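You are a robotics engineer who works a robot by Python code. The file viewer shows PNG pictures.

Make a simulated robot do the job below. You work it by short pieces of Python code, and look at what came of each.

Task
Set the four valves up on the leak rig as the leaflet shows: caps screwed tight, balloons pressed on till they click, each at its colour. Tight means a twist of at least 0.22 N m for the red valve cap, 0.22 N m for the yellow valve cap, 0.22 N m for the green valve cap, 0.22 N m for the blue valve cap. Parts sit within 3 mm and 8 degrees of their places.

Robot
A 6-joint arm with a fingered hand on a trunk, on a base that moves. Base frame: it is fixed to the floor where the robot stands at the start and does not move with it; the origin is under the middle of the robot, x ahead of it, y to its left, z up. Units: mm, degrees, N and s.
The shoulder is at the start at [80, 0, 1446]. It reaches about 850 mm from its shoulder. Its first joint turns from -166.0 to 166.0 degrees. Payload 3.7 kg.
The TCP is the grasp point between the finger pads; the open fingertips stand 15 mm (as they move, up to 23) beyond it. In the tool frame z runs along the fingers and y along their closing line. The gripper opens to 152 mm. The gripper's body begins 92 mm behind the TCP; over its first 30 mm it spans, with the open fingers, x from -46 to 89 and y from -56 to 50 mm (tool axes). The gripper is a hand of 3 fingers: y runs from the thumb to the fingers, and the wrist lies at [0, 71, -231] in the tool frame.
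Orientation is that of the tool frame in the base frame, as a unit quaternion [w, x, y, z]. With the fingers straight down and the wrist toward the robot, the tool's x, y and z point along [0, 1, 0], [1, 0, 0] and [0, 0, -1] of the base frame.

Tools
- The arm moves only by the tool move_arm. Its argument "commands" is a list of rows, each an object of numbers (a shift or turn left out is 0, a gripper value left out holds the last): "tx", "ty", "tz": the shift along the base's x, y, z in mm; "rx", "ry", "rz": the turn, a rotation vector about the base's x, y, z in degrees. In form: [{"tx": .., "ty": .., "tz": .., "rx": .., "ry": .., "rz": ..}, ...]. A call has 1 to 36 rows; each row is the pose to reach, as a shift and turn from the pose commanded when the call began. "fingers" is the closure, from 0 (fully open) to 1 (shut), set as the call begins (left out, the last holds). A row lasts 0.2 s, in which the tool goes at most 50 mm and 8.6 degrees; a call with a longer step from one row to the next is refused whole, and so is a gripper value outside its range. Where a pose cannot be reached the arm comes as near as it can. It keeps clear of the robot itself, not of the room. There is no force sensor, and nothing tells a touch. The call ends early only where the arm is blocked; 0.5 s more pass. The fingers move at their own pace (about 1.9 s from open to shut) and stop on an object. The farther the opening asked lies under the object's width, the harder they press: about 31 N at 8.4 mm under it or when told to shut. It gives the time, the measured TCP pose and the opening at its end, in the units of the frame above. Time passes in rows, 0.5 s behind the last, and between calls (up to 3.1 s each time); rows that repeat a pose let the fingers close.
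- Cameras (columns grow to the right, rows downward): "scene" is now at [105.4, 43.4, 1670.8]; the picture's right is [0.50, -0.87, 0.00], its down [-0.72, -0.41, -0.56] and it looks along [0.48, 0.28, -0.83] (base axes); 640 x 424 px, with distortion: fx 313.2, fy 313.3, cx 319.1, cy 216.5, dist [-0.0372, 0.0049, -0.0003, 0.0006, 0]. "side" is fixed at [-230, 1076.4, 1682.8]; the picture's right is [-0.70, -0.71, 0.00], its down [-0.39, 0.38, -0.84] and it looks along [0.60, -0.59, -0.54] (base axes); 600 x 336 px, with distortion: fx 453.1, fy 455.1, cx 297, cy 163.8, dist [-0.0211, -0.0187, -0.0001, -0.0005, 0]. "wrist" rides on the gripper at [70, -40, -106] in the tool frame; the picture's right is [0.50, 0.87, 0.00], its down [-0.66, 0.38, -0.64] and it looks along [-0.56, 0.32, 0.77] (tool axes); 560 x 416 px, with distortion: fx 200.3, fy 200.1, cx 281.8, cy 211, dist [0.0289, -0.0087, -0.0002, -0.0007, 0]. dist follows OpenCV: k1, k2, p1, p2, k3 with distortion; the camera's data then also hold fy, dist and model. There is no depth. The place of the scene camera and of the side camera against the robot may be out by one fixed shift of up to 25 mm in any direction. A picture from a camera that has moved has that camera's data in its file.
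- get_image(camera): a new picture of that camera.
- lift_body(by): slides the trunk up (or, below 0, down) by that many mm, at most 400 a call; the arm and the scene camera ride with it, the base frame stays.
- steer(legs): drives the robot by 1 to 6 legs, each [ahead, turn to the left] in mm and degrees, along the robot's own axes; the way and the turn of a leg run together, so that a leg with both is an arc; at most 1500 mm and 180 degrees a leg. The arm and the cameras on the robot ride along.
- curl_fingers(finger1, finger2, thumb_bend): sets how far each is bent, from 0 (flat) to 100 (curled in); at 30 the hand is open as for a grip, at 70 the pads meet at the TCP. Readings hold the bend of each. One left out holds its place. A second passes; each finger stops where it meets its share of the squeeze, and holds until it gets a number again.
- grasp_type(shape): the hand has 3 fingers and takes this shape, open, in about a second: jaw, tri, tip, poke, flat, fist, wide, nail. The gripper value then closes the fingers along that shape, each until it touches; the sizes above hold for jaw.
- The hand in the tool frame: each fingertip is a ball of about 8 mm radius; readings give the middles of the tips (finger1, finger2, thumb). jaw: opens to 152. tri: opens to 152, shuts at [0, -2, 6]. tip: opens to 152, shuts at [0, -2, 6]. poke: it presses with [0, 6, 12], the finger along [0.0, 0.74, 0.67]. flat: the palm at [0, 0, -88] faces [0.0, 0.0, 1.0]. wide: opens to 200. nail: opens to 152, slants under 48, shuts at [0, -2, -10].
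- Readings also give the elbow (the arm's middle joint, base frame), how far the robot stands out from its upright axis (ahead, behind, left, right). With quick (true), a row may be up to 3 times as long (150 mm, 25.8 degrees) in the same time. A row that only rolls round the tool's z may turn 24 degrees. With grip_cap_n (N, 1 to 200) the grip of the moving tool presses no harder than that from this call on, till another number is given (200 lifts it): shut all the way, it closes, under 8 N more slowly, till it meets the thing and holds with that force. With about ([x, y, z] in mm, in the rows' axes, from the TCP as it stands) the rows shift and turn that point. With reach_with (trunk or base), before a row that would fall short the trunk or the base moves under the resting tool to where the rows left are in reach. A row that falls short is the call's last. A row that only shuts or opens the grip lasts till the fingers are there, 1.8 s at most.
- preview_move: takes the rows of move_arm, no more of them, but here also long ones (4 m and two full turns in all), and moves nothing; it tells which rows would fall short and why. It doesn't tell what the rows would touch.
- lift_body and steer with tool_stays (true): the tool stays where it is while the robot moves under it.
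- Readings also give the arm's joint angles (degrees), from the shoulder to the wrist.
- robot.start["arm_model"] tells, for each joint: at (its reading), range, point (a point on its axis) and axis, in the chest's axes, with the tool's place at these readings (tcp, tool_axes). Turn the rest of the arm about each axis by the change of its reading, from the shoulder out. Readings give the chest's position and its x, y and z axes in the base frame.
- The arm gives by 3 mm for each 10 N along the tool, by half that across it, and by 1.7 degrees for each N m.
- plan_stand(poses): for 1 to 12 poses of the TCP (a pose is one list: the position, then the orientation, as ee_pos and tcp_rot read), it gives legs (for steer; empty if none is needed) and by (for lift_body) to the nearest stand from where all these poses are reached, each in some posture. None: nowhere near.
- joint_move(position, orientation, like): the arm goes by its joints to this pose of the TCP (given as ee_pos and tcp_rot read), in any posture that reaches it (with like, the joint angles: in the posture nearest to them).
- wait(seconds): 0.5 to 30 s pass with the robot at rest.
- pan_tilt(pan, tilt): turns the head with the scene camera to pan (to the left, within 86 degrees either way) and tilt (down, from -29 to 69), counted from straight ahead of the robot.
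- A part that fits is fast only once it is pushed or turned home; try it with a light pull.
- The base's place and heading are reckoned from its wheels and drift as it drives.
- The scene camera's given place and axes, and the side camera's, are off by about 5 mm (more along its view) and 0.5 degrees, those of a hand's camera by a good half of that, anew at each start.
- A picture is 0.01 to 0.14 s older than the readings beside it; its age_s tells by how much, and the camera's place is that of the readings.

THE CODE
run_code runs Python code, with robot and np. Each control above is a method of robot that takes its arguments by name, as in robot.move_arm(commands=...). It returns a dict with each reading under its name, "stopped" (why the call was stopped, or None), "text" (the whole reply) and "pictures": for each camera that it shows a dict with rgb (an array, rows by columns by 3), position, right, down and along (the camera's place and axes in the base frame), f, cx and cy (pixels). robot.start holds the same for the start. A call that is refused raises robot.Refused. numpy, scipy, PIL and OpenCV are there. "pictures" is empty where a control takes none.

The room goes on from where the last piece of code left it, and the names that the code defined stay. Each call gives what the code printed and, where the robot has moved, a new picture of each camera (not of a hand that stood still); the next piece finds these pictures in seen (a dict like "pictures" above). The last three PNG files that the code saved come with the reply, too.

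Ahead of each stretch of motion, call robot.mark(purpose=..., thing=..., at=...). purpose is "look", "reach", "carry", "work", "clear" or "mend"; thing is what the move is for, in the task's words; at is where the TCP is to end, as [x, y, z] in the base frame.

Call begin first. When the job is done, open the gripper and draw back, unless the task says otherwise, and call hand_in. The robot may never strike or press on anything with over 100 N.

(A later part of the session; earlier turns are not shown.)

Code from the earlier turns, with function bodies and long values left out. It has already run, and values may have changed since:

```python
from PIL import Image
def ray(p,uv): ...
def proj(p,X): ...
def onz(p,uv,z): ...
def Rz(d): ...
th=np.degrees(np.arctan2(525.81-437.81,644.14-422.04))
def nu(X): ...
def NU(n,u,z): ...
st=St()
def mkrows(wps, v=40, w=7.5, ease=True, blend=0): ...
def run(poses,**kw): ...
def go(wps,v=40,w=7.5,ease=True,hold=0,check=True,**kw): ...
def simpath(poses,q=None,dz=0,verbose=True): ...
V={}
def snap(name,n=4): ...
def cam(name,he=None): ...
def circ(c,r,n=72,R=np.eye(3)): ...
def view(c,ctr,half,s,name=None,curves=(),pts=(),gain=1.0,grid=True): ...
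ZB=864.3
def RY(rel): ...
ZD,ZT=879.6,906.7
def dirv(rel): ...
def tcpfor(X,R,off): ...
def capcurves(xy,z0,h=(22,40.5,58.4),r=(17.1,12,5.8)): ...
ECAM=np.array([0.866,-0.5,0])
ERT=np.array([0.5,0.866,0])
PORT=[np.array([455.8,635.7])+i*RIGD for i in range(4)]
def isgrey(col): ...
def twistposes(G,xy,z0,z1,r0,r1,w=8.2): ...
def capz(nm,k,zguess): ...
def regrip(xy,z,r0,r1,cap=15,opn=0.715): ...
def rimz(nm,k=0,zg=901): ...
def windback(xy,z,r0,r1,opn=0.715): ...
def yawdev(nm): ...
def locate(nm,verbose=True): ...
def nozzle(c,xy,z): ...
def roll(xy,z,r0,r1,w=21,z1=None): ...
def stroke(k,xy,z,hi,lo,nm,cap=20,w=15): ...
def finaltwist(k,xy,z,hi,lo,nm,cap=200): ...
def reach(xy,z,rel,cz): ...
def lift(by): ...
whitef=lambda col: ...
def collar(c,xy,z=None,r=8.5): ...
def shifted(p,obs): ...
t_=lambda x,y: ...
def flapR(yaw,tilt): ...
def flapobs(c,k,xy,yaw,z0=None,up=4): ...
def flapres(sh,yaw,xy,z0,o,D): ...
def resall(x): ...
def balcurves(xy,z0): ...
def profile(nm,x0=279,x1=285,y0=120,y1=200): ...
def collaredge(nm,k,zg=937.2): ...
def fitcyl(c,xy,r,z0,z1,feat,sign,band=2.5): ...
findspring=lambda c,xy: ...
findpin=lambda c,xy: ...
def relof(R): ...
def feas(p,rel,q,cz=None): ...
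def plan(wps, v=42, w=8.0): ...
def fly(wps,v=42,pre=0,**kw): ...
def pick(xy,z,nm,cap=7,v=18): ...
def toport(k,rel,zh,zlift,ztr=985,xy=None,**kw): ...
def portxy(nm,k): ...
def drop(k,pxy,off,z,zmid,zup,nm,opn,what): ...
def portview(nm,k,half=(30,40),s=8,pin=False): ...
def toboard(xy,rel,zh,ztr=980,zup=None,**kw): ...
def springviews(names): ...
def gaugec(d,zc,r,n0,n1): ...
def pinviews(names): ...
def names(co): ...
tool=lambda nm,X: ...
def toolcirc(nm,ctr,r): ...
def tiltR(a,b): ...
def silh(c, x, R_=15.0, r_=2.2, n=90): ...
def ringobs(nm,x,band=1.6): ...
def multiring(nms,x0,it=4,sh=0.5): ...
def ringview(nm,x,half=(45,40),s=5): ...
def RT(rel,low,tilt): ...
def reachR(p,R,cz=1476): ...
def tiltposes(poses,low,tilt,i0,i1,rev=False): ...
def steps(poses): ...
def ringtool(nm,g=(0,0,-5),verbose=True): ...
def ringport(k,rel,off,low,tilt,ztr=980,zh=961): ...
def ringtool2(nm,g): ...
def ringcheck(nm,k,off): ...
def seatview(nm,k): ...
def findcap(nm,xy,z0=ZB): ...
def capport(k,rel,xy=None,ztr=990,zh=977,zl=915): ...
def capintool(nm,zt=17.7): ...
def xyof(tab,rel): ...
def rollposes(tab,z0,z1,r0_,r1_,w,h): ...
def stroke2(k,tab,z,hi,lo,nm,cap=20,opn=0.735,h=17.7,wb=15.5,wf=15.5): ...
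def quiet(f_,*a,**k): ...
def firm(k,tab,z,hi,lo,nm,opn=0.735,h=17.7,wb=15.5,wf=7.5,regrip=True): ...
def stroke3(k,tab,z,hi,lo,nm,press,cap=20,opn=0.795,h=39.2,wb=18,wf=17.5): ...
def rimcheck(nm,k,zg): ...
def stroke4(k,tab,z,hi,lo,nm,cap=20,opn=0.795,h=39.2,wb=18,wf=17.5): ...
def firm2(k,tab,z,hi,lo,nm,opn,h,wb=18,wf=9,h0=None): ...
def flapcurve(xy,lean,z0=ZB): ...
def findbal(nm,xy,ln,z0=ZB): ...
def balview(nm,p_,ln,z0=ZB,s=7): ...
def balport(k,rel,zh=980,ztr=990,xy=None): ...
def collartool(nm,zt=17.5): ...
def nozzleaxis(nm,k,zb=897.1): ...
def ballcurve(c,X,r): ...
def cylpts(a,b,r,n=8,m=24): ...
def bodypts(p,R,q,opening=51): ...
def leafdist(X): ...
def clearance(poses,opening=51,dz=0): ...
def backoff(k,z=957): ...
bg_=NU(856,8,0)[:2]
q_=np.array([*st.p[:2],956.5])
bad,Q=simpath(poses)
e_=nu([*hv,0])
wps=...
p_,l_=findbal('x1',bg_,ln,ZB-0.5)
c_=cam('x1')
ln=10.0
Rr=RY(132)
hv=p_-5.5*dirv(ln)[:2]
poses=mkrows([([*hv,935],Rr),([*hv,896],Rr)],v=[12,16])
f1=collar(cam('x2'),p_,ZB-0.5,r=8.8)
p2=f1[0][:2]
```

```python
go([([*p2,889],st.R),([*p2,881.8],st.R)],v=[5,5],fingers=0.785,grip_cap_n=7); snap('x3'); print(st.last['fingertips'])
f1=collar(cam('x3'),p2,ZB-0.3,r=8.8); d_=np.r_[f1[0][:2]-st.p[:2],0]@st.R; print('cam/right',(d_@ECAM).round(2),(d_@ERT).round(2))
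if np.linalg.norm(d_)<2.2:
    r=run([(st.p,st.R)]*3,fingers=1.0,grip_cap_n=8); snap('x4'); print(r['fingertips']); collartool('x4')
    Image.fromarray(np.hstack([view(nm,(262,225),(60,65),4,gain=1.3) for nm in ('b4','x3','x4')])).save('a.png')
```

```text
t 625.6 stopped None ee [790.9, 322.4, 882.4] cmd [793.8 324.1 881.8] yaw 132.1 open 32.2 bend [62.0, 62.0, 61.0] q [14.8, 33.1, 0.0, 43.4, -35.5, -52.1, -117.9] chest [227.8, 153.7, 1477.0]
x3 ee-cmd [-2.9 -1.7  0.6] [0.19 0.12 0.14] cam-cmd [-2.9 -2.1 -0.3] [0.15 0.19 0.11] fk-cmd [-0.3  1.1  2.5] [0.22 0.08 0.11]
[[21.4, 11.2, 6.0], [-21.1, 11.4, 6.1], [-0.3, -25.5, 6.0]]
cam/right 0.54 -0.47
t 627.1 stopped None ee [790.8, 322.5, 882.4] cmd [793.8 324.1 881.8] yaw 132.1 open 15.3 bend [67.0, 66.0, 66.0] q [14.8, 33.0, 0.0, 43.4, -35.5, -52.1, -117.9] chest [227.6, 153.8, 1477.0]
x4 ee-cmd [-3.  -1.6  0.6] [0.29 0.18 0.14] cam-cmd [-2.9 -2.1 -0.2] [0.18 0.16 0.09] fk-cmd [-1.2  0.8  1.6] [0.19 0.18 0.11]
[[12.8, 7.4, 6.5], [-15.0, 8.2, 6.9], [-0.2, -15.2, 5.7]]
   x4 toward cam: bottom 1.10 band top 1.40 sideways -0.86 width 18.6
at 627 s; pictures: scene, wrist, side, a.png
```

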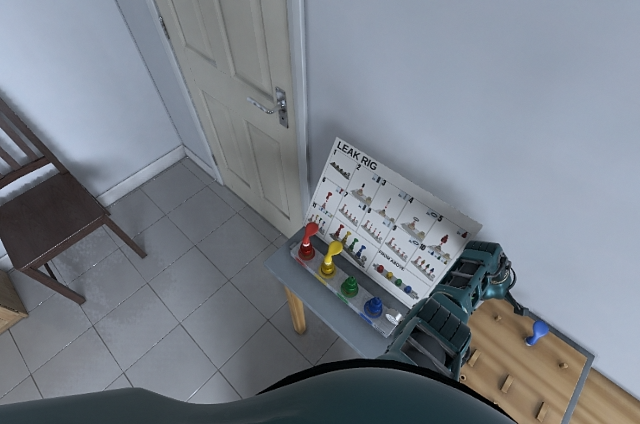

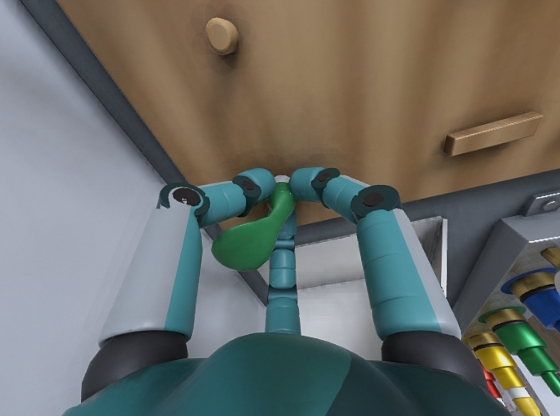

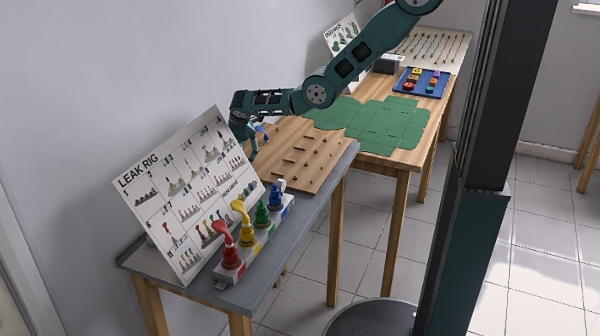

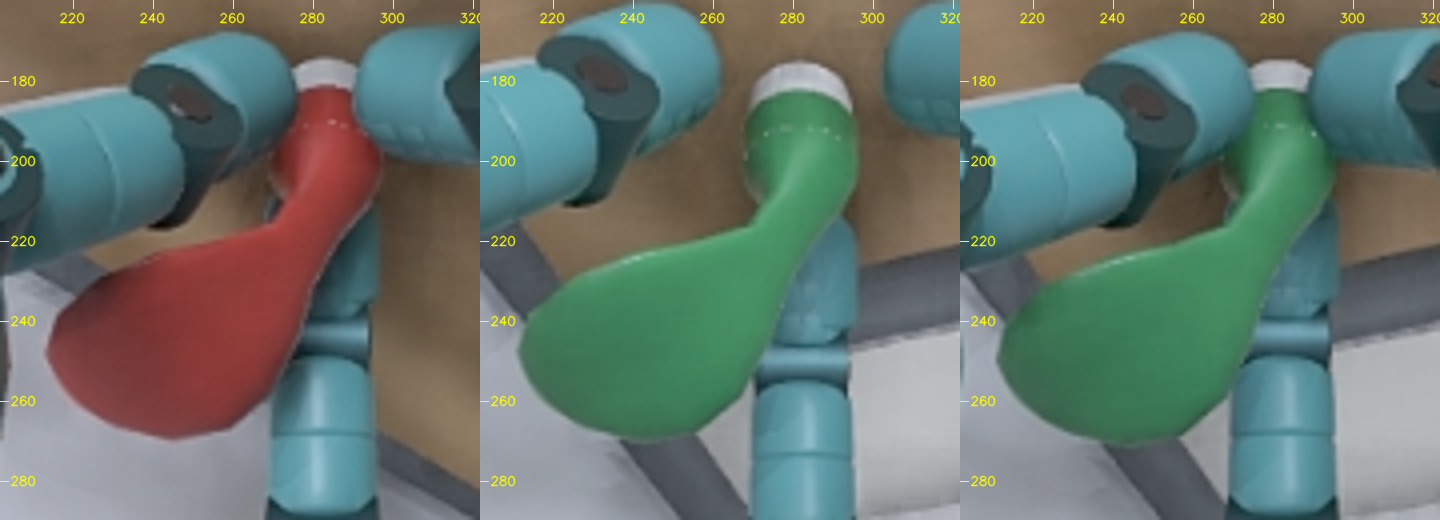

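```python
robot.mark(purpose='carry',thing='green balloon onto the green valve cap',at=[float(PORT[2][0]),float(PORT[2][1]),951.])
e_=nu([*PORT[2],0]); xy=PORT[2]+[-0.2,-0.8]
wps=[(np.array([*st.p[:2],915.]),132),(NU(845,2,958),133),(NU(790,-8,984),133),(NU(700,20,990),133),(NU(655,130,990),133),(NU(e_[0]-3,e_[1]-45,989),130),(np.array([*xy,984.]),126),(np.array([*xy,979.]),124)]
poses=plan(wps,v=[14,30,42,46,46,44,26,8]); bad,o_=clearance(poses,16); print(bad,o_); assert min(d for k_,d in o_)>8
run(poses,fingers=1.0,grip_cap_n=25); snap('x5'); pxy=portxy('x5',2); print(st.last['fingertips']); collartool('x5')
Image.fromarray(view(cam('x5'),(275,200),(45,65),7,gain=1.4,curves=balcurves(st.p[:2],st.p[2]-17.6))).save('a.png')
```

```text
[] [('j6', 11), ('j6', 16), ('j7', 22), ('palm', 29), ('fingers', 34), ('fingers', 39), ('fingers', 53), ('fingers', 82), ('fingers', 86), ('fingers', 94), ('fingers', 107), ('fingers', 108), ('fingers', 108), ('fingers', 106), ('fingers', 104), ('fingers', 103)]
t 630.9 stopped None ee [510.2, 484.6, 979.8] cmd [513.2 485.7 979. ] yaw 123.8 open 15.2 bend [69.0, 66.0, 66.0] q [-29.5, 11.8, 0.0, 99.2, -42.7, -111.3, -97.6] chest [227.7, 153.6, 1477.0]
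x5 ee-cmd [-3.  -1.1  0.8] [ 0.15  0.21 -0.18] cam-cmd [-3.2 -2.3 -1.2] [ 0.18  0.26 -0.18] fk-cmd [-1.9 -0.2  1.1] [ 0.19  0.24 -0.16]
x5 dev [-0.22  0.77 -0.58] rot [0.17 0.24 0.02] [(0, 40), (2, 85), (3, 92)] res 0.28
  port direct [514.224 485.701] by rig [513.624 485.691]
[[10.2, 6.7, 5.0], [-14.3, 8.0, 6.1], [1.0, -14.1, 4.7]]
   x5 toward cam: bottom 0.30 band top 0.50 sideways -0.51 width 19.4
at 631 s; pictures: scene, wrist, side, a.png
```

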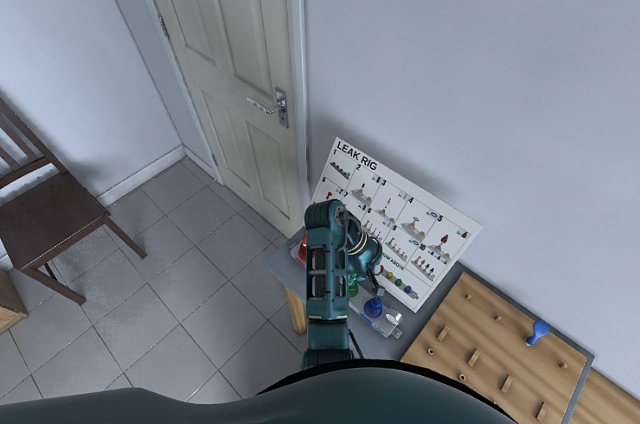

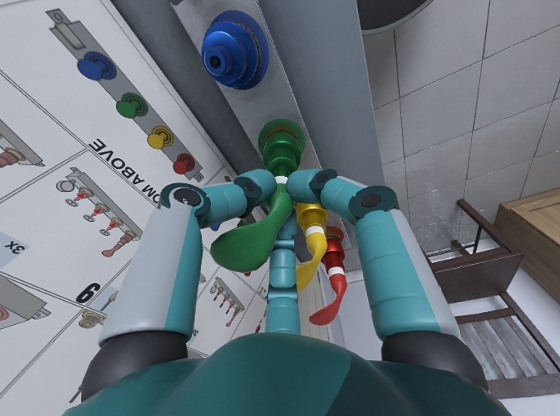

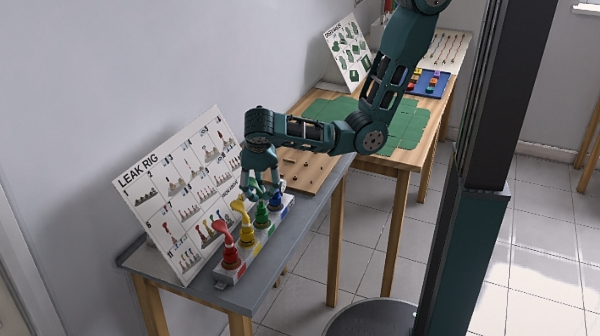

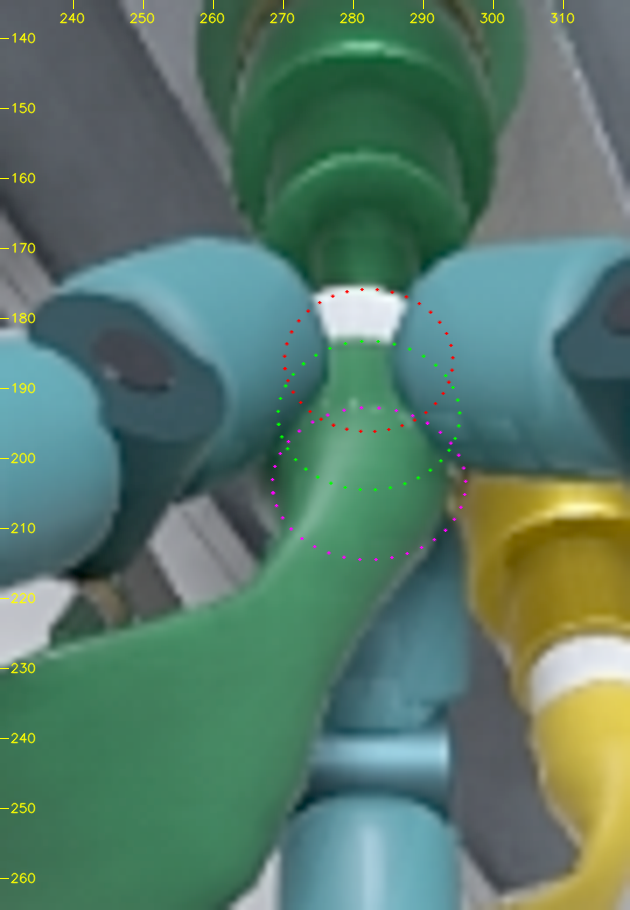

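```python
x,c=locate('x5'); OFFg=0.3*ECAM-1.2*ERT+np.array([0,0,17.5])
col=tool('x5',OFFg)+x[:3]; print(col,col[:2]-PORT[2], 'ERT',(st.R@ERT).round(2),'ECAM',(st.R@ECAM).round(2))
print('axis px',proj(c,np.array([[*PORT[2],z_] for z_ in (880,919,937.5,955.5)])).round(1),'tool axis px',proj(cam('x5'),np.array([st.p+[0,0,-z_] for z_ in (0,20,60,100)])).round(1))
Image.fromarray(view(c,(281,170),(32,55),10,gain=1.7,curves=capcurves(PORT[2],897.25)[1:4]+[circ([*PORT[2],ZD],24.35),circ([*col[:2],col[2]+21],9)])).save('a.png')
```

```text
x5 dev [-0.22  0.77 -0.58] rot [0.17 0.24 0.02] [(0, 40), (2, 85), (3, 92)] res 0.28
[514.15  486.038 960.916] [ 0.75  -0.422] ERT [-1.    0.08  0.  ] ECAM [-0.08 -1.    0.  ]
axis px [[281.2 143.4]
 [281.3 160.5]
 [281.4 170.7]
 [281.5 182.5]] tool axis px [[282.2 200.9]
 [282.2 184.6]
 [282.1 160.3]
 [282.  143. ]]
at 631 s; pictures: a.png
```

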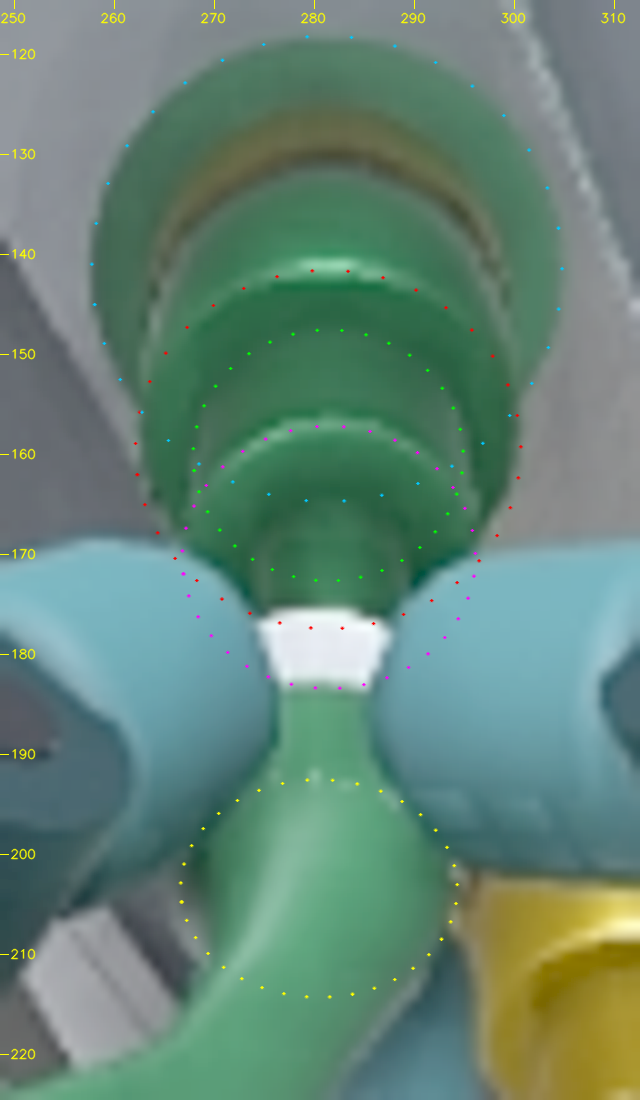

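```python
Rr=RY(122); cxy=tool('x5',OFFg)[:2]-(col[:2]-PORT[2])*0.9
t=tcpfor([*cxy,0],Rr,OFFg)[:2]
go([([*t,976],Rr),([*t,965],Rr)],v=[2.2,4],w=2); snap('x6'); x,c=locate('x6'); print(st.last['fingertips'])
if x[2]<1.5:
    robot.mark(purpose='work',thing='press the green balloon on till it clicks',at=[float(t[0]),float(t[1]),951.3])
    go([([*t,951.3],st.R)],v=3); snap('x7'); ce=collaredge('x7',2); print(st.last['fingertips'])
    Image.fromarray(np.hstack([view(nm,(275,195),(45,55),6,gain=1.3) for nm in ('b7','x7')])).save('a.png')
```

```text
t 632.6 stopped None ee [509.7, 483.5, 967.4] cmd [512.5 486.1 965. ] yaw 122.0 open 15.6 bend [69.0, 66.0, 66.0] q [-29.6, 11.8, 0.0, 96.4, -42.2, -110.3, -94.3] chest [228.0, 153.6, 1476.7]
x6 ee-cmd [-2.8 -2.6  2.4] [ 0.15 -0.05  0.03] cam-cmd [-2.9 -1.7  1.5] [0.12 0.14 0.04] fk-cmd [-1.4  0.4  2.3] [0.17 0.14 0.21]
x6 dev [-0.63  0.29  0.87] rot [0.15 0.05 0.27] [(0, 39), (2, 85), (3, 88)] res 0.32
[[10.2, 6.7, 5.0], [-14.8, 7.5, 5.1], [1.0, -14.1, 4.7]]
t 634.3 stopped None ee [509.4, 483.9, 956.4] cmd [512.5 486.1 951.3] yaw 122.0 open 15.7 bend [69.0, 67.0, 66.0] q [-29.7, 11.6, 0.0, 94.2, -41.8, -108.7, -92.5] chest [227.1, 151.6, 1476.6]
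x7 ee-cmd [-3.1 -2.2  5.1] [ 0.15 -0.05 -0.02] cam-cmd [-2.8 -3.7  5.8] [-0.   -0.   -0.14] fk-cmd [-1.4  0.6  4.9] [0.04 0.05 0.07]
x7 dev [-0.81 -0.27  3.84] rot [ 0.09 -0.02  0.25] [(0, 36), (1, 9), (2, 91), (3, 86)] res 0.34
   collar bottom z 936.52 white top z 945.47
[[10.2, 6.7, 5.0], [-14.8, 7.5, 5.1], [1.0, -14.1, 4.7]]
at 634 s; pictures: scene, wrist, side, a.png
```

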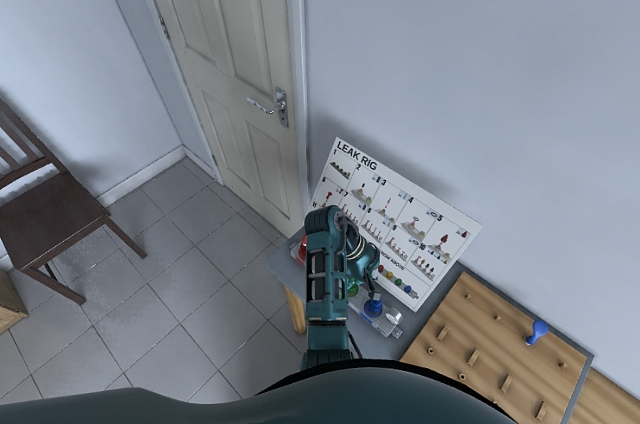

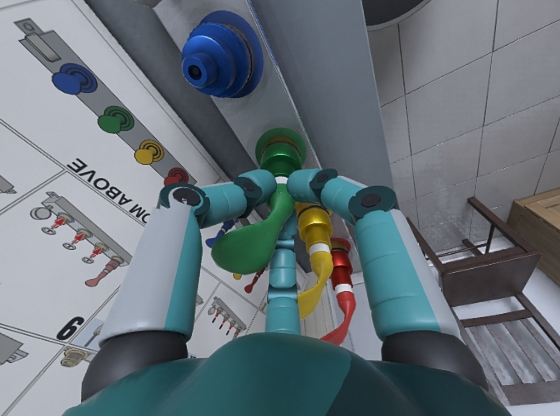

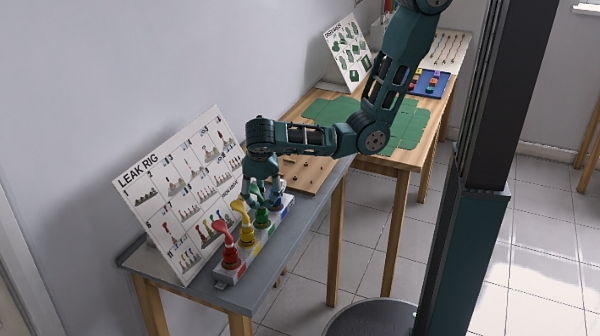

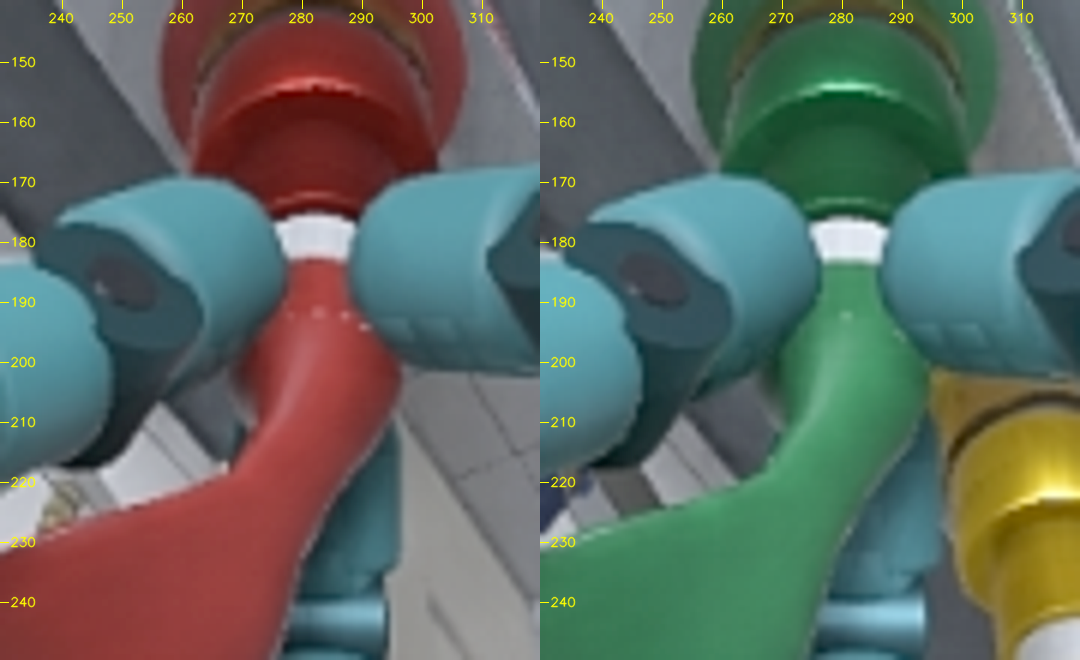

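```python
go([([*t,959.5],st.R)],v=3); snap('x8'); ce=collaredge('x8',2); print(nu(st.p),nu([*PORT[2],0]))
```

```text
t 635.6 stopped None ee [510.1, 483.7, 959.7] cmd [512.5 486.1 959.5] yaw 122.0 open 15.2 bend [68.0, 66.0, 66.0] q [-29.7, 11.6, 0.0, 95.1, -42.0, -109.4, -93.3] chest [228.7, 154.9, 1475.8]
x8 ee-cmd [-2.4 -2.4  0.2] [-0.1   0.2   0.03] cam-cmd [-3.9 -3.1  0.1] [-0.11  0.17  0.05] fk-cmd [-2.  -0.3 -0.1] [-0.06  0.13  0.17]
x8 dev [-0.45  0.18 -0.89] rot [-0.1   0.19  0.27] [(0, 32), (2, 91), (3, 87)] res 0.31
   collar bottom z 939.69 white top z 949.33
[655.551 263.104 959.5  ] [656.491 263.139   0.   ]
at 636 s; pictures: scene, wrist, side
```

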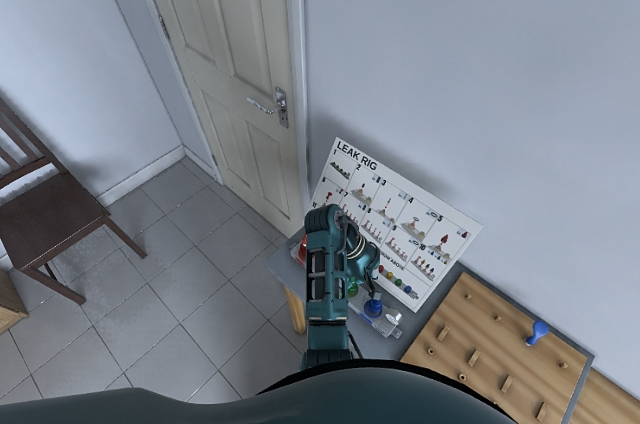

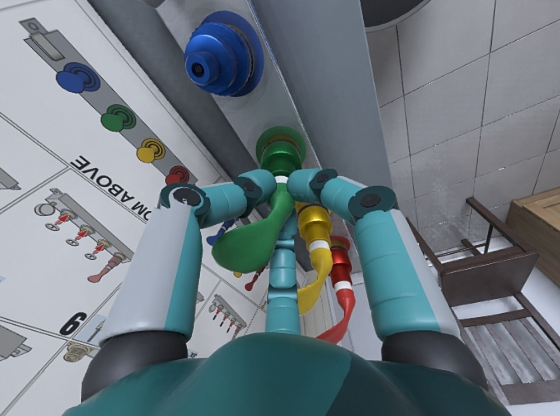

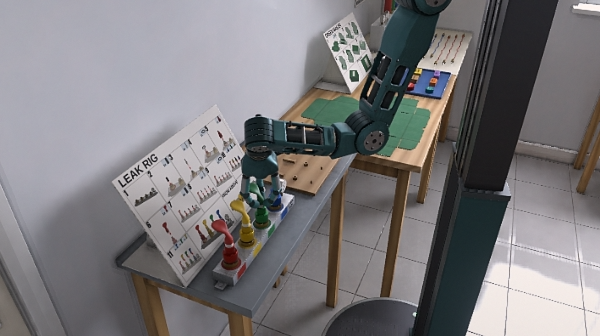

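```python
robot.mark(purpose='mend',thing='press the green balloon on again till it clicks',at=[float(t[0]),float(t[1]),948.7])
t=t+[0.4,0.0]
go([([*t,976.0],st.R)],v=6); snap('x9'); x,c=locate('x9'); collartool('x9')
col=tool('x9',OFFg)+x[:3]; print('collar',col.round(2),'err',(col[:2]-PORT[2]).round(2))
t=t-(col[:2]-PORT[2])*0.8
if np.linalg.norm(col[:2]-PORT[2])<1.5:
    go([([*t,973],st.R),([*t,958],st.R),([*t,948.7],st.R)],v=[3,5,2.5]); snap('x10'); ce=collaredge('x10',2); print(st.last['fingertips']); collartool('x10')
    Image.fromarray(np.hstack([view(nm,(281,185),(25,35),9,gain=1.5) for nm in ('b7','x7','x10')])).save('a.png')
```

```text
t 636.9 stopped None ee [511.3, 485.9, 977.0] cmd [512.9 486.1 976. ] yaw 122.0 open 15.2 bend [69.0, 66.0, 66.0] q [-29.6, 12.4, 0.0, 97.7, -42.9, -111.8, -95.8] chest [229.0, 155.3, 1475.8]
x9 ee-cmd [-1.6 -0.2  1. ] [-0.1   0.2   0.03] cam-cmd [-1.7 -0.1 -0.1] [ 0.02  0.05 -0.02] fk-cmd [-0.8  1.   0.4] [-0.04  0.06  0.17]
x9 dev [ 0.85  1.53 -0.51] rot [-0.03  0.13  0.23] [(0, 39), (2, 85), (3, 91)] res 0.29
   x9 toward cam: bottom 0.30 band top 0.70 sideways 0.34 width 20.9
collar [514.95 487.18 957.99] err [1.55 0.72]
at 637 s; pictures: scene, wrist, side
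```

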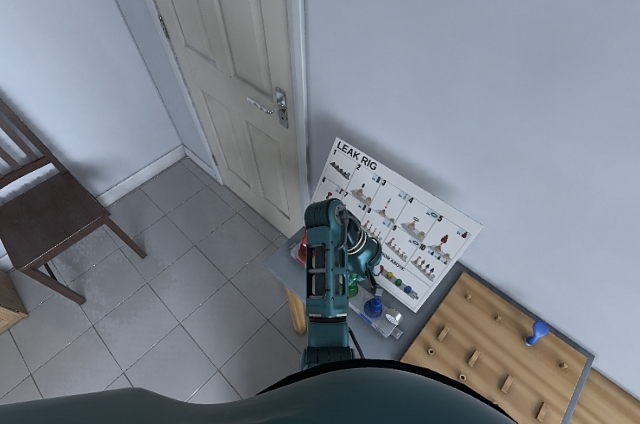

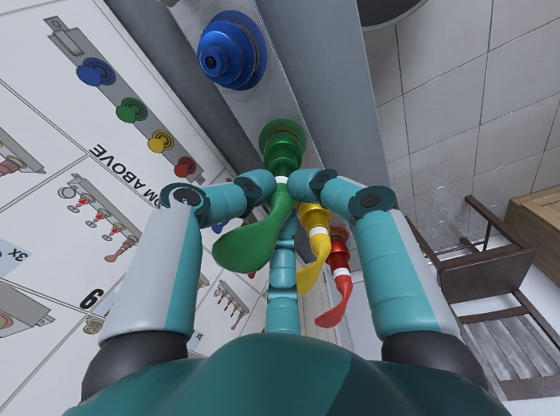

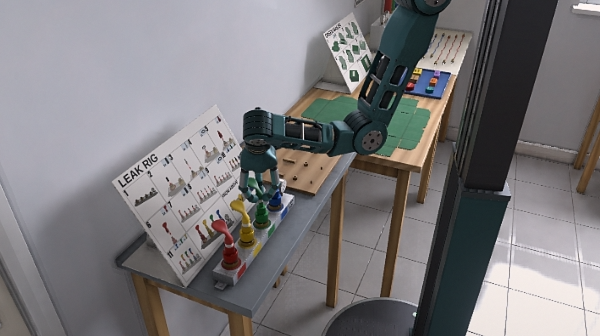

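```python
t=np.array([512.1,485.8])
go([([*t,974.8],st.R)],v=2); snap('x9b'); x,c=locate('x9b')
col=tool('x9b',OFFg)+x[:3]; err=col[:2]-PORT[2]; print('collar',col.round(2),'err',err.round(2))
if np.linalg.norm(err)<1.0:
    t=t-0.5*err
    go([([*t,972],st.R),([*t,958],st.R),([*t,948.7],st.R)],v=[3,5,2.5]); snap('x10'); ce=collaredge('x10',2); print(st.last['fingertips']); collartool('x10')
    Image.fromarray(np.hstack([view(nm,(281,185),(25,35),9,gain=1.5) for nm in ('b7','x7','x10')])).save('a.png')
```

```text
t 637.6 stopped None ee [511.6, 484.4, 975.1] cmd [512.1 485.8 974.8] yaw 122.0 open 15.6 bend [69.0, 66.0, 66.0] q [-29.6, 12.1, 0.0, 97.9, -42.8, -111.8, -95.7] chest [228.7, 155.1, 1475.8]
x9b ee-cmd [-0.5 -1.4  0.3] [-0.1   0.2   0.03] cam-cmd [-2.6 -2.7  1.2] [-0.17  0.11  0.1 ] fk-cmd [-1.1 -0.2  0.5] [-0.03  0.15  0.13]
x9b dev [ 0.71  0.27 -0.27] rot [-0.12  0.16  0.25] [(0, 35), (2, 85), (3, 90)] res 0.3
collar [513.97 485.64 957.03] err [ 0.57 -0.82]
at 638 s; pictures: scene, wrist, side
```

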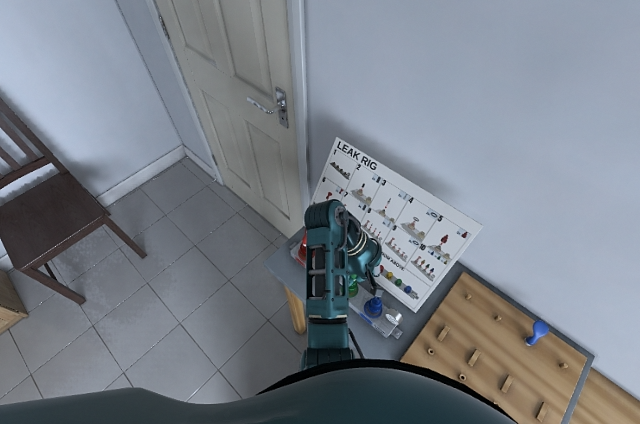

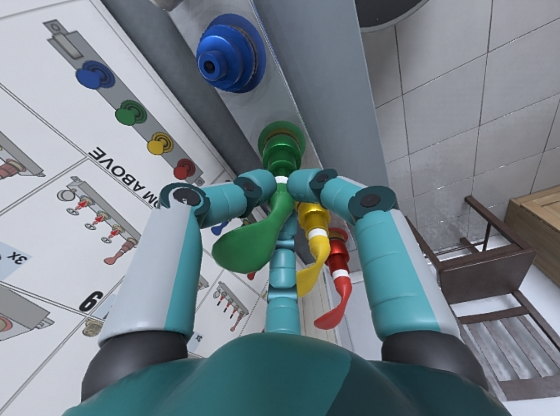

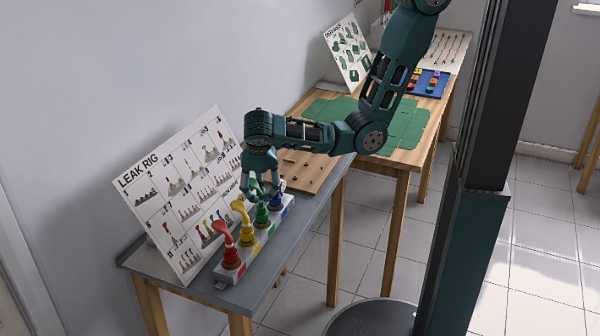

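```python
t=np.array([512.2,486.4])
go([([*t,973.5],st.R),([*t,965],st.R)],v=[1.5,4]); snap('x9c'); x,c=locate('x9c')
if x[2]<1.8:
    go([([*t,957],st.R),([*t,948.7],st.R)],v=[4,2.2]); snap('x10'); ce=collaredge('x10',2); print(st.last['fingertips']); collartool('x10')
    Image.fromarray(np.hstack([view(nm,(281,185),(25,35),9,gain=1.5) for nm in ('b7','x7','x10')])).save('a.png')
```

```text
t 639.1 stopped None ee [509.7, 484.0, 965.0] cmd [512.2 486.4 965. ] yaw 122.0 open 15.7 bend [69.0, 66.0, 66.0] q [-29.7, 12.0, 0.0, 96.0, -42.3, -110.4, -94.2] chest [228.4, 154.5, 1475.8]
x9c ee-cmd [-2.5 -2.4  0. ] [-0.16  0.31  0.03] cam-cmd [-3.9 -2.5  0.8] [-0.24  0.17  0.15] fk-cmd [-1.2  0.5  1.1] [-0.06  0.15  0.13]
x9c dev [-0.16  0.12  0.2 ] rot [-0.18  0.25  0.24] [(0, 41), (2, 85), (3, 88)] res 0.31
t 641.0 stopped None ee [509.4, 483.9, 956.0] cmd [512.2 486.4 948.7] yaw 122.0 open 15.9 bend [69.0, 67.0, 66.0] q [-29.7, 11.7, 0.0, 93.8, -41.8, -108.4, -92.2] chest [225.7, 149.9, 1476.3]
x10 ee-cmd [-2.8 -2.5  7.3] [ 0.1  -0.2   0.03] cam-cmd [-3.8 -2.3  5.7] [ 0.14 -0.07  0.08] fk-cmd [-0.3  1.2  6. ] [ 0.1  -0.08  0.03]
x10 dev [-0.31 -0.44  5.91] rot [ 0.13 -0.13  0.2 ] [(0, 38), (1, 9), (2, 91), (3, 86)] res 0.37
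   collar bottom z 936.52 white top z 945.33
[[11.0, 5.3, 5.1], [-14.8, 7.5, 5.1], [1.0, -14.1, 4.7]]
   x10 toward cam: bottom -0.30 band top 0.40 sideways -0.85 width 18.5
at 641 s; pictures: scene, wrist, side, a.png
```

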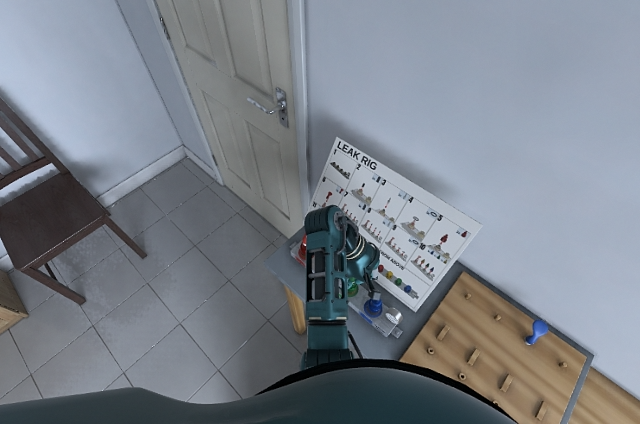

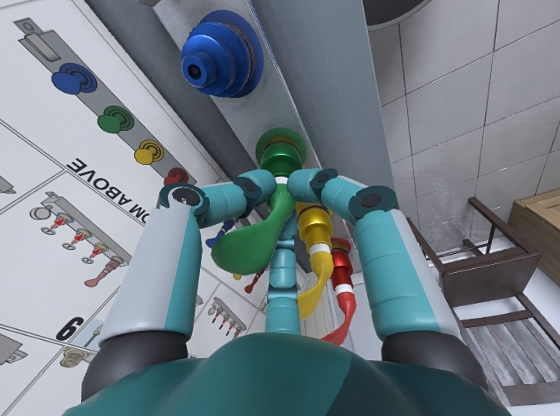

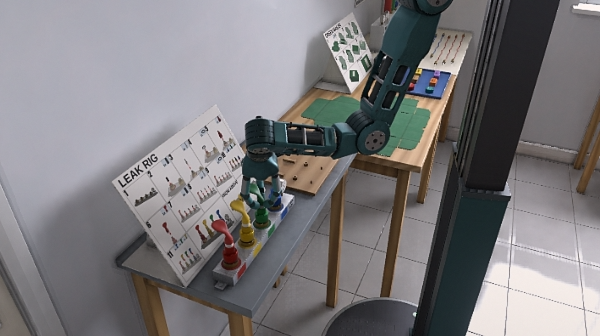

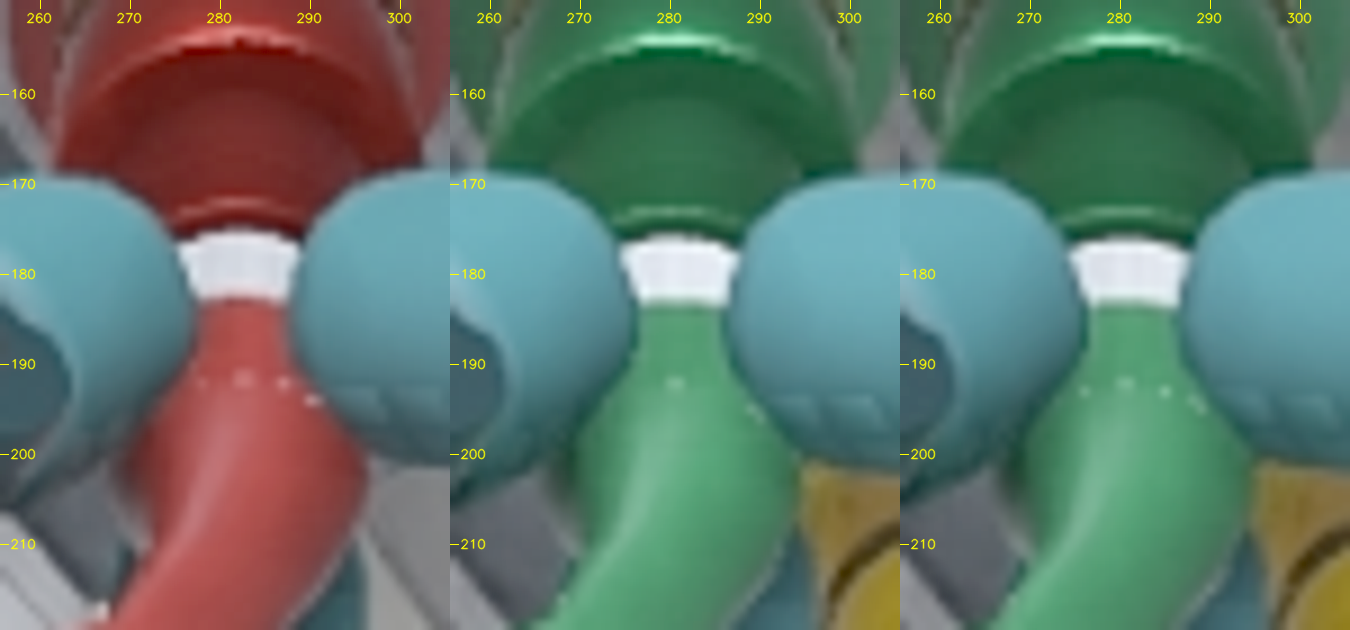

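```python
go([([*t,958.5],st.R)],v=3); snap('x11'); ce=collaredge('x11',2)
```

```text
t 642.5 stopped None ee [508.5, 484.9, 956.8] cmd [512.2 486.4 958.5] yaw 122.0 open 15.9 bend [68.0, 67.0, 66.0] q [-29.7, 11.7, 0.0, 94.4, -41.9, -109.1, -92.9] chest [227.8, 152.9, 1476.2]
x11 ee-cmd [-3.7 -1.5 -1.7] [-0.21  0.15 -0.02] cam-cmd [-2.6 -2.5 -0.9] [-0.24  0.23  0.04] fk-cmd [-1.5 -0.2 -1.2] [-0.17  0.18  0.09]
x11 dev [-0.39 -0.31 -2.5 ] rot [-0.21  0.2   0.24] [(0, 35), (1, 8), (2, 93), (3, 87)] res 0.31
   collar bottom z 936.33 white top z 945.75
at 642 s; pictures: scene, wrist, side
```

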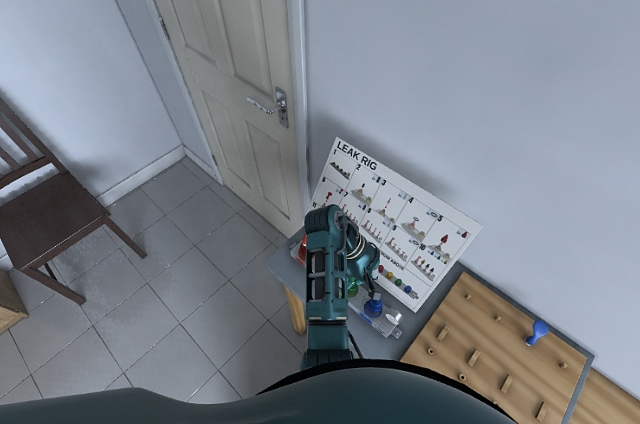

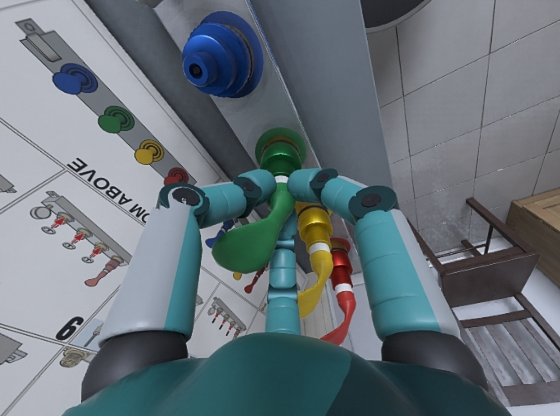

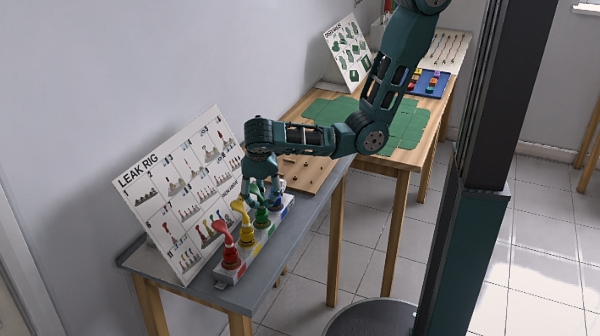

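```python
Pn=nu([*PORT[2],0])
q_=np.array([*st.p[:2],956.0])
poses=[(q_,st.R)]*3+[(NU(Pn[0]+dn_,Pn[1]+du_,z_),RY(r_)) for dn_,du_,z_,r_ in [(-4,-0.5,956.5,122),(-11.5,-0.7,957,123),(-23,-1,958,125),(-39,-5,964,130),(-53,-15,974,137)]]
bad,Q=simpath(poses); assert not bad
robot.mark(purpose='clear',thing='green balloon',at=[float(a) for a in poses[-1][0]])
run(poses,fingers=0.72); snap('x12')
bb_=NU(856.5,-164.5,0)[:2]; ln=12.6; hv=bb_-6*dirv(ln)[:2]; e_=nu([*hv,0])
wps=[(NU(604,200,984),139),(NU(640,90,986),137),(NU(735,-50,984),134),(NU(e_[0]-30,e_[1]+28,972),132.6),(np.array([*hv,960.]),132.6)]
poses=plan(wps,v=[34,47,47,44,20]); print(clearance(poses))
robot.mark(purpose='reach',thing='blue balloon',at=[float(bb_[0]),float(bb_[1]),882.])
run(poses,fingers=0.67); snap('z1'); p_,l_=findbal('z1',bb_,ln,ZB-0.7)
Image.fromarray(balview('z1',p_,ln,ZB-0.7)).save('a.png'); Image.fromarray(V['x12']['rgb']).save('b.png'); print(nu(st.p))
```

```text
bad [] min [ -34.    1.    0.   94.  -42. -109. -105.] max [ -30.   12.    0.  111.  -42. -107.  -93.] end [ -34.    1.    0.  111.  -42. -107. -105.]
t 644.7 stopped None ee [468.0, 451.1, 975.7] cmd [469.7 453.  974. ] yaw 137.0 open 41.6 bend [58.0, 59.0, 59.0] q [-34.6, 1.4, 0.0, 111.6, -42.4, -107.4, -104.9] chest [228.0, 153.4, 1476.3]
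x12 ee-cmd [-1.7 -1.9  1.7] [ 0.13 -0.19  0.04] cam-cmd [-2.  -1.2  1. ] [ 0.01 -0.16  0.1 ] fk-cmd [-1.2  1.   1.4] [ 0.22 -0.14  0.11]
([], [('fingers', 134), ('fingers', 136), ('fingers', 124), ('fingers', 112), ('fingers', 103), ('fingers', 90), ('fingers', 84), ('fingers', 87), ('fingers', 98), ('fingers', 119), ('fingers', 149), ('fingers', 167), ('forearm', 177), ('forearm', 178)])
t 647.9 stopped None ee [848.9, 157.4, 960.9] cmd [851.9 159.2 960. ] yaw 132.5 open 48.1 bend [57.0, 57.0, 57.0] q [35.6, 36.3, 0.0, 54.8, -18.9, -55.5, -149.6] chest [228.3, 153.1, 1476.3]
z1 ee-cmd [-3.  -1.8  0.9] [ 0.1   0.06 -0.11] cam-cmd [-3.  -1.3  1.1] [ 0.07  0.19 -0.15] fk-cmd [-1.4  0.7  1.1] [ 0.09  0.21 -0.06]
  collar [857.7  162.56] [ 857.3 -164.8    0. ] (31, 0.11) flap [24.8 10. ] (23, 0.13) lean 21.9
[ 850.644 -165.809  960.   ]
at 648 s; pictures: scene, wrist, side, a.png, b.png
```

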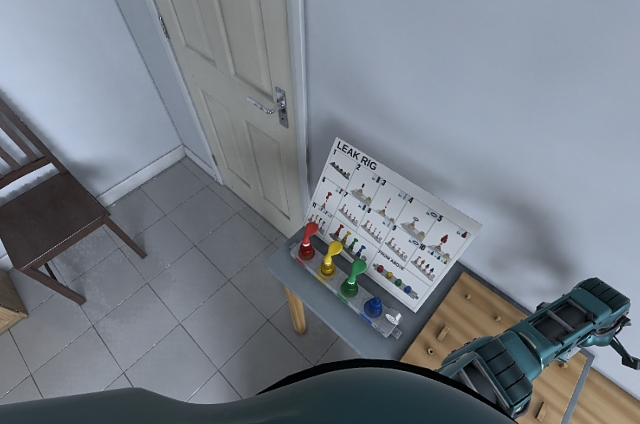

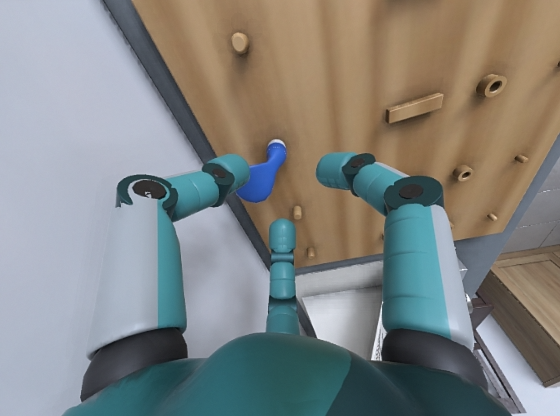

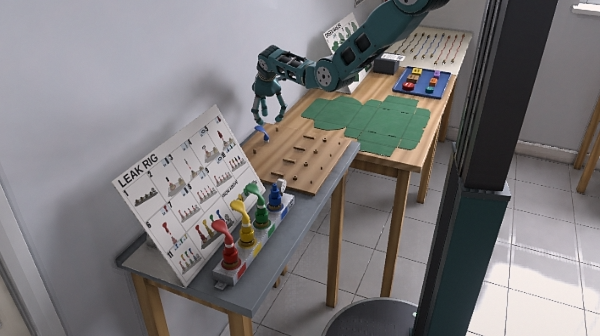

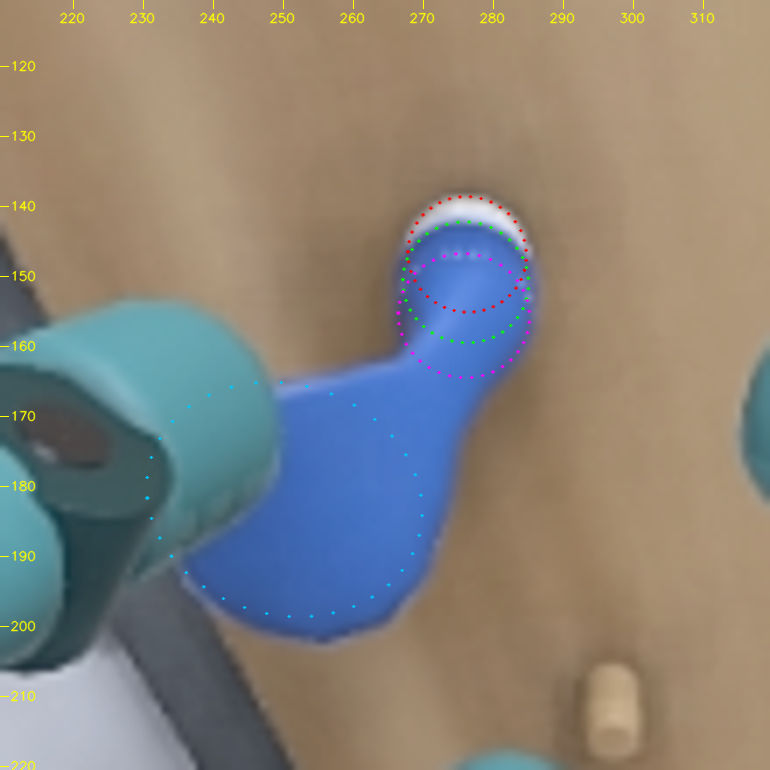

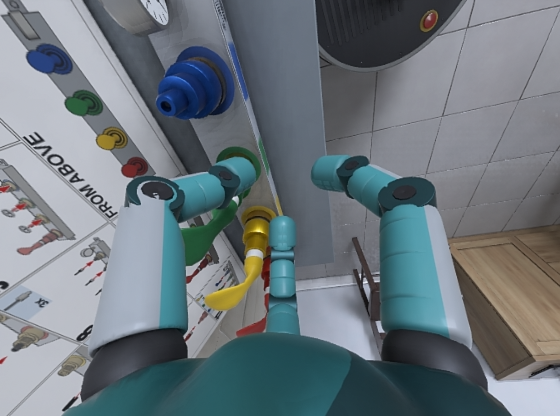

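```python
ln=20.5; Rr=RY(140); hv=p_-5.5*dirv(ln)[:2]
print(reach(p_,882,140,1432))
go([([*hv,938],Rr)],v=10,w=4); lift(-42); snap('z2'); p2,l2=findbal('z2',p_,ln,ZB-0.5)
Image.fromarray(balview('z2',p2,ln,ZB-0.5,6)).save('a.png')
```

```text
[36, 39, 0, 41, -16, -43, -156]
t 649.0 stopped None ee [851.4, 157.7, 938.2] cmd [853.6 158.9 938. ] yaw 139.8 open 48.1 bend [57.0, 57.0, 57.0] q [36.5, 37.2, 0.0, 48.2, -14.4, -47.8, -157.5] chest [228.2, 153.2, 1476.3]
t 650.1 stopped None ee [851.0, 157.9, 896.6] cmd [853.6 158.9 896. ] yaw 139.6 open 48.1 bend [57.0, 57.0, 57.0] q [36.6, 37.1, 0.0, 48.5, -14.3, -47.9, -157.6] chest [227.9, 153.9, 1434.3]
z2 ee-cmd [-2.6 -1.   0.6] [-0.13  0.19 -0.42] cam-cmd [-2.7 -1.8  0.7] [-0.06  0.13 -0.29] fk-cmd [-0.6 -0.1  1.4] [-0.08  0.23 -0.28]
  collar [857.53 162.37] [ 857.  -164.9    0. ] (31, 0.1) flap [26.1 11.8] (42, 0.37) lean 24.2
at 650 s; pictures: scene, wrist, side, a.png
```

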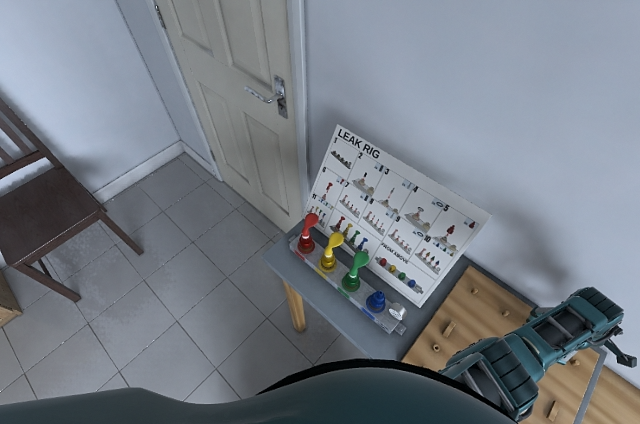

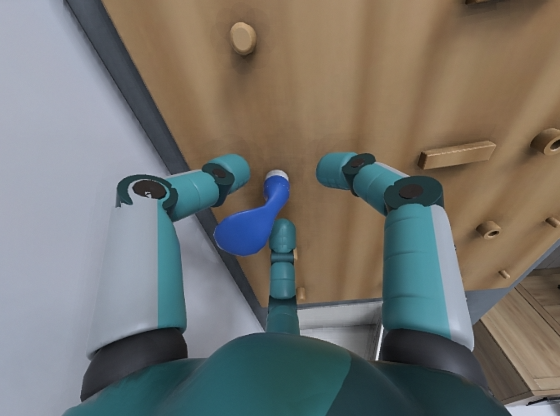

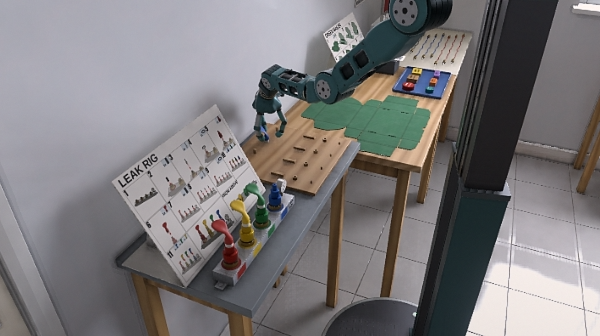

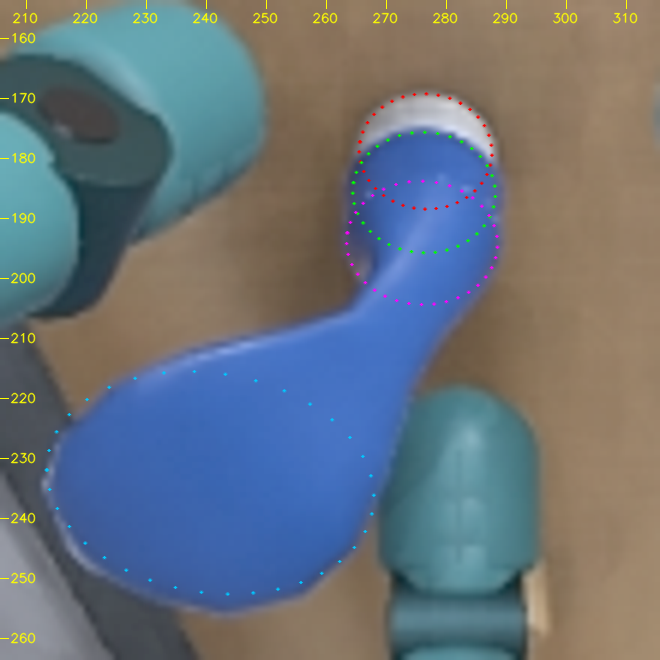

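```python
go([([*p2,889],st.R),([*p2,881.8],st.R)],v=[5,5],fingers=0.785,grip_cap_n=7); snap('z3'); print(st.last['fingertips'])
f1=collar(cam('z3'),p2,ZB-0.3,r=8.8); d_=np.r_[f1[0][:2]-st.p[:2],0]@st.R; print('cam/right',(d_@ECAM).round(2),(d_@ERT).round(2))
if np.linalg.norm(d_)<2.2:
    r=run([(st.p,st.R)]*3,fingers=1.0,grip_cap_n=8); snap('z4'); print(r['fingertips']); collartool('z4')
    Image.fromarray(np.hstack([view(nm,(262,225),(60,65),4,gain=1.3) for nm in ('b4','z3','z4')])).save('a.png')
```

```text
t 651.6 stopped None ee [856.7, 160.7, 883.6] cmd [857.5 162.4 881.8] yaw 139.6 open 31.7 bend [61.0, 61.0, 62.0] q [36.1, 39.8, 0.0, 40.1, -16.2, -42.6, -154.8] chest [228.3, 153.9, 1434.3]
z3 ee-cmd [-0.8 -1.7  1.8] [-0.2   0.28 -0.42] cam-cmd [-2.  -0.5  0.8] [ 0.03  0.3  -0.37] fk-cmd [0.2 0.6 1.4] [-0.07  0.29 -0.31]
[[21.5, 11.9, 6.7], [-20.8, 11.7, 5.8], [0.2, -23.6, 5.9]]
cam/right 0.27 1.37
t 653.4 stopped None ee [856.3, 160.8, 883.4] cmd [857.5 162.4 881.8] yaw 139.6 open 13.1 bend [67.0, 65.0, 67.0] q [36.1, 39.8, 0.0, 40.1, -16.2, -42.6, -154.8] chest [228.2, 154.0, 1434.3]
z4 ee-cmd [-1.2 -1.6  1.6] [-0.2   0.28 -0.42] cam-cmd [-2.5 -0.4  0.7] [ 0.04  0.34 -0.36] fk-cmd [0.2 0.6 1.4] [-0.07  0.29 -0.31]
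[[14.0, 7.0, 7.0], [-15.1, 9.9, 7.1], [0.2, -13.6, 6.4]]
   z4 toward cam: bottom 0.50 band top 0.80 sideways 0.21 width 18.3
at 653 s; pictures: scene, wrist, side, a.png
```

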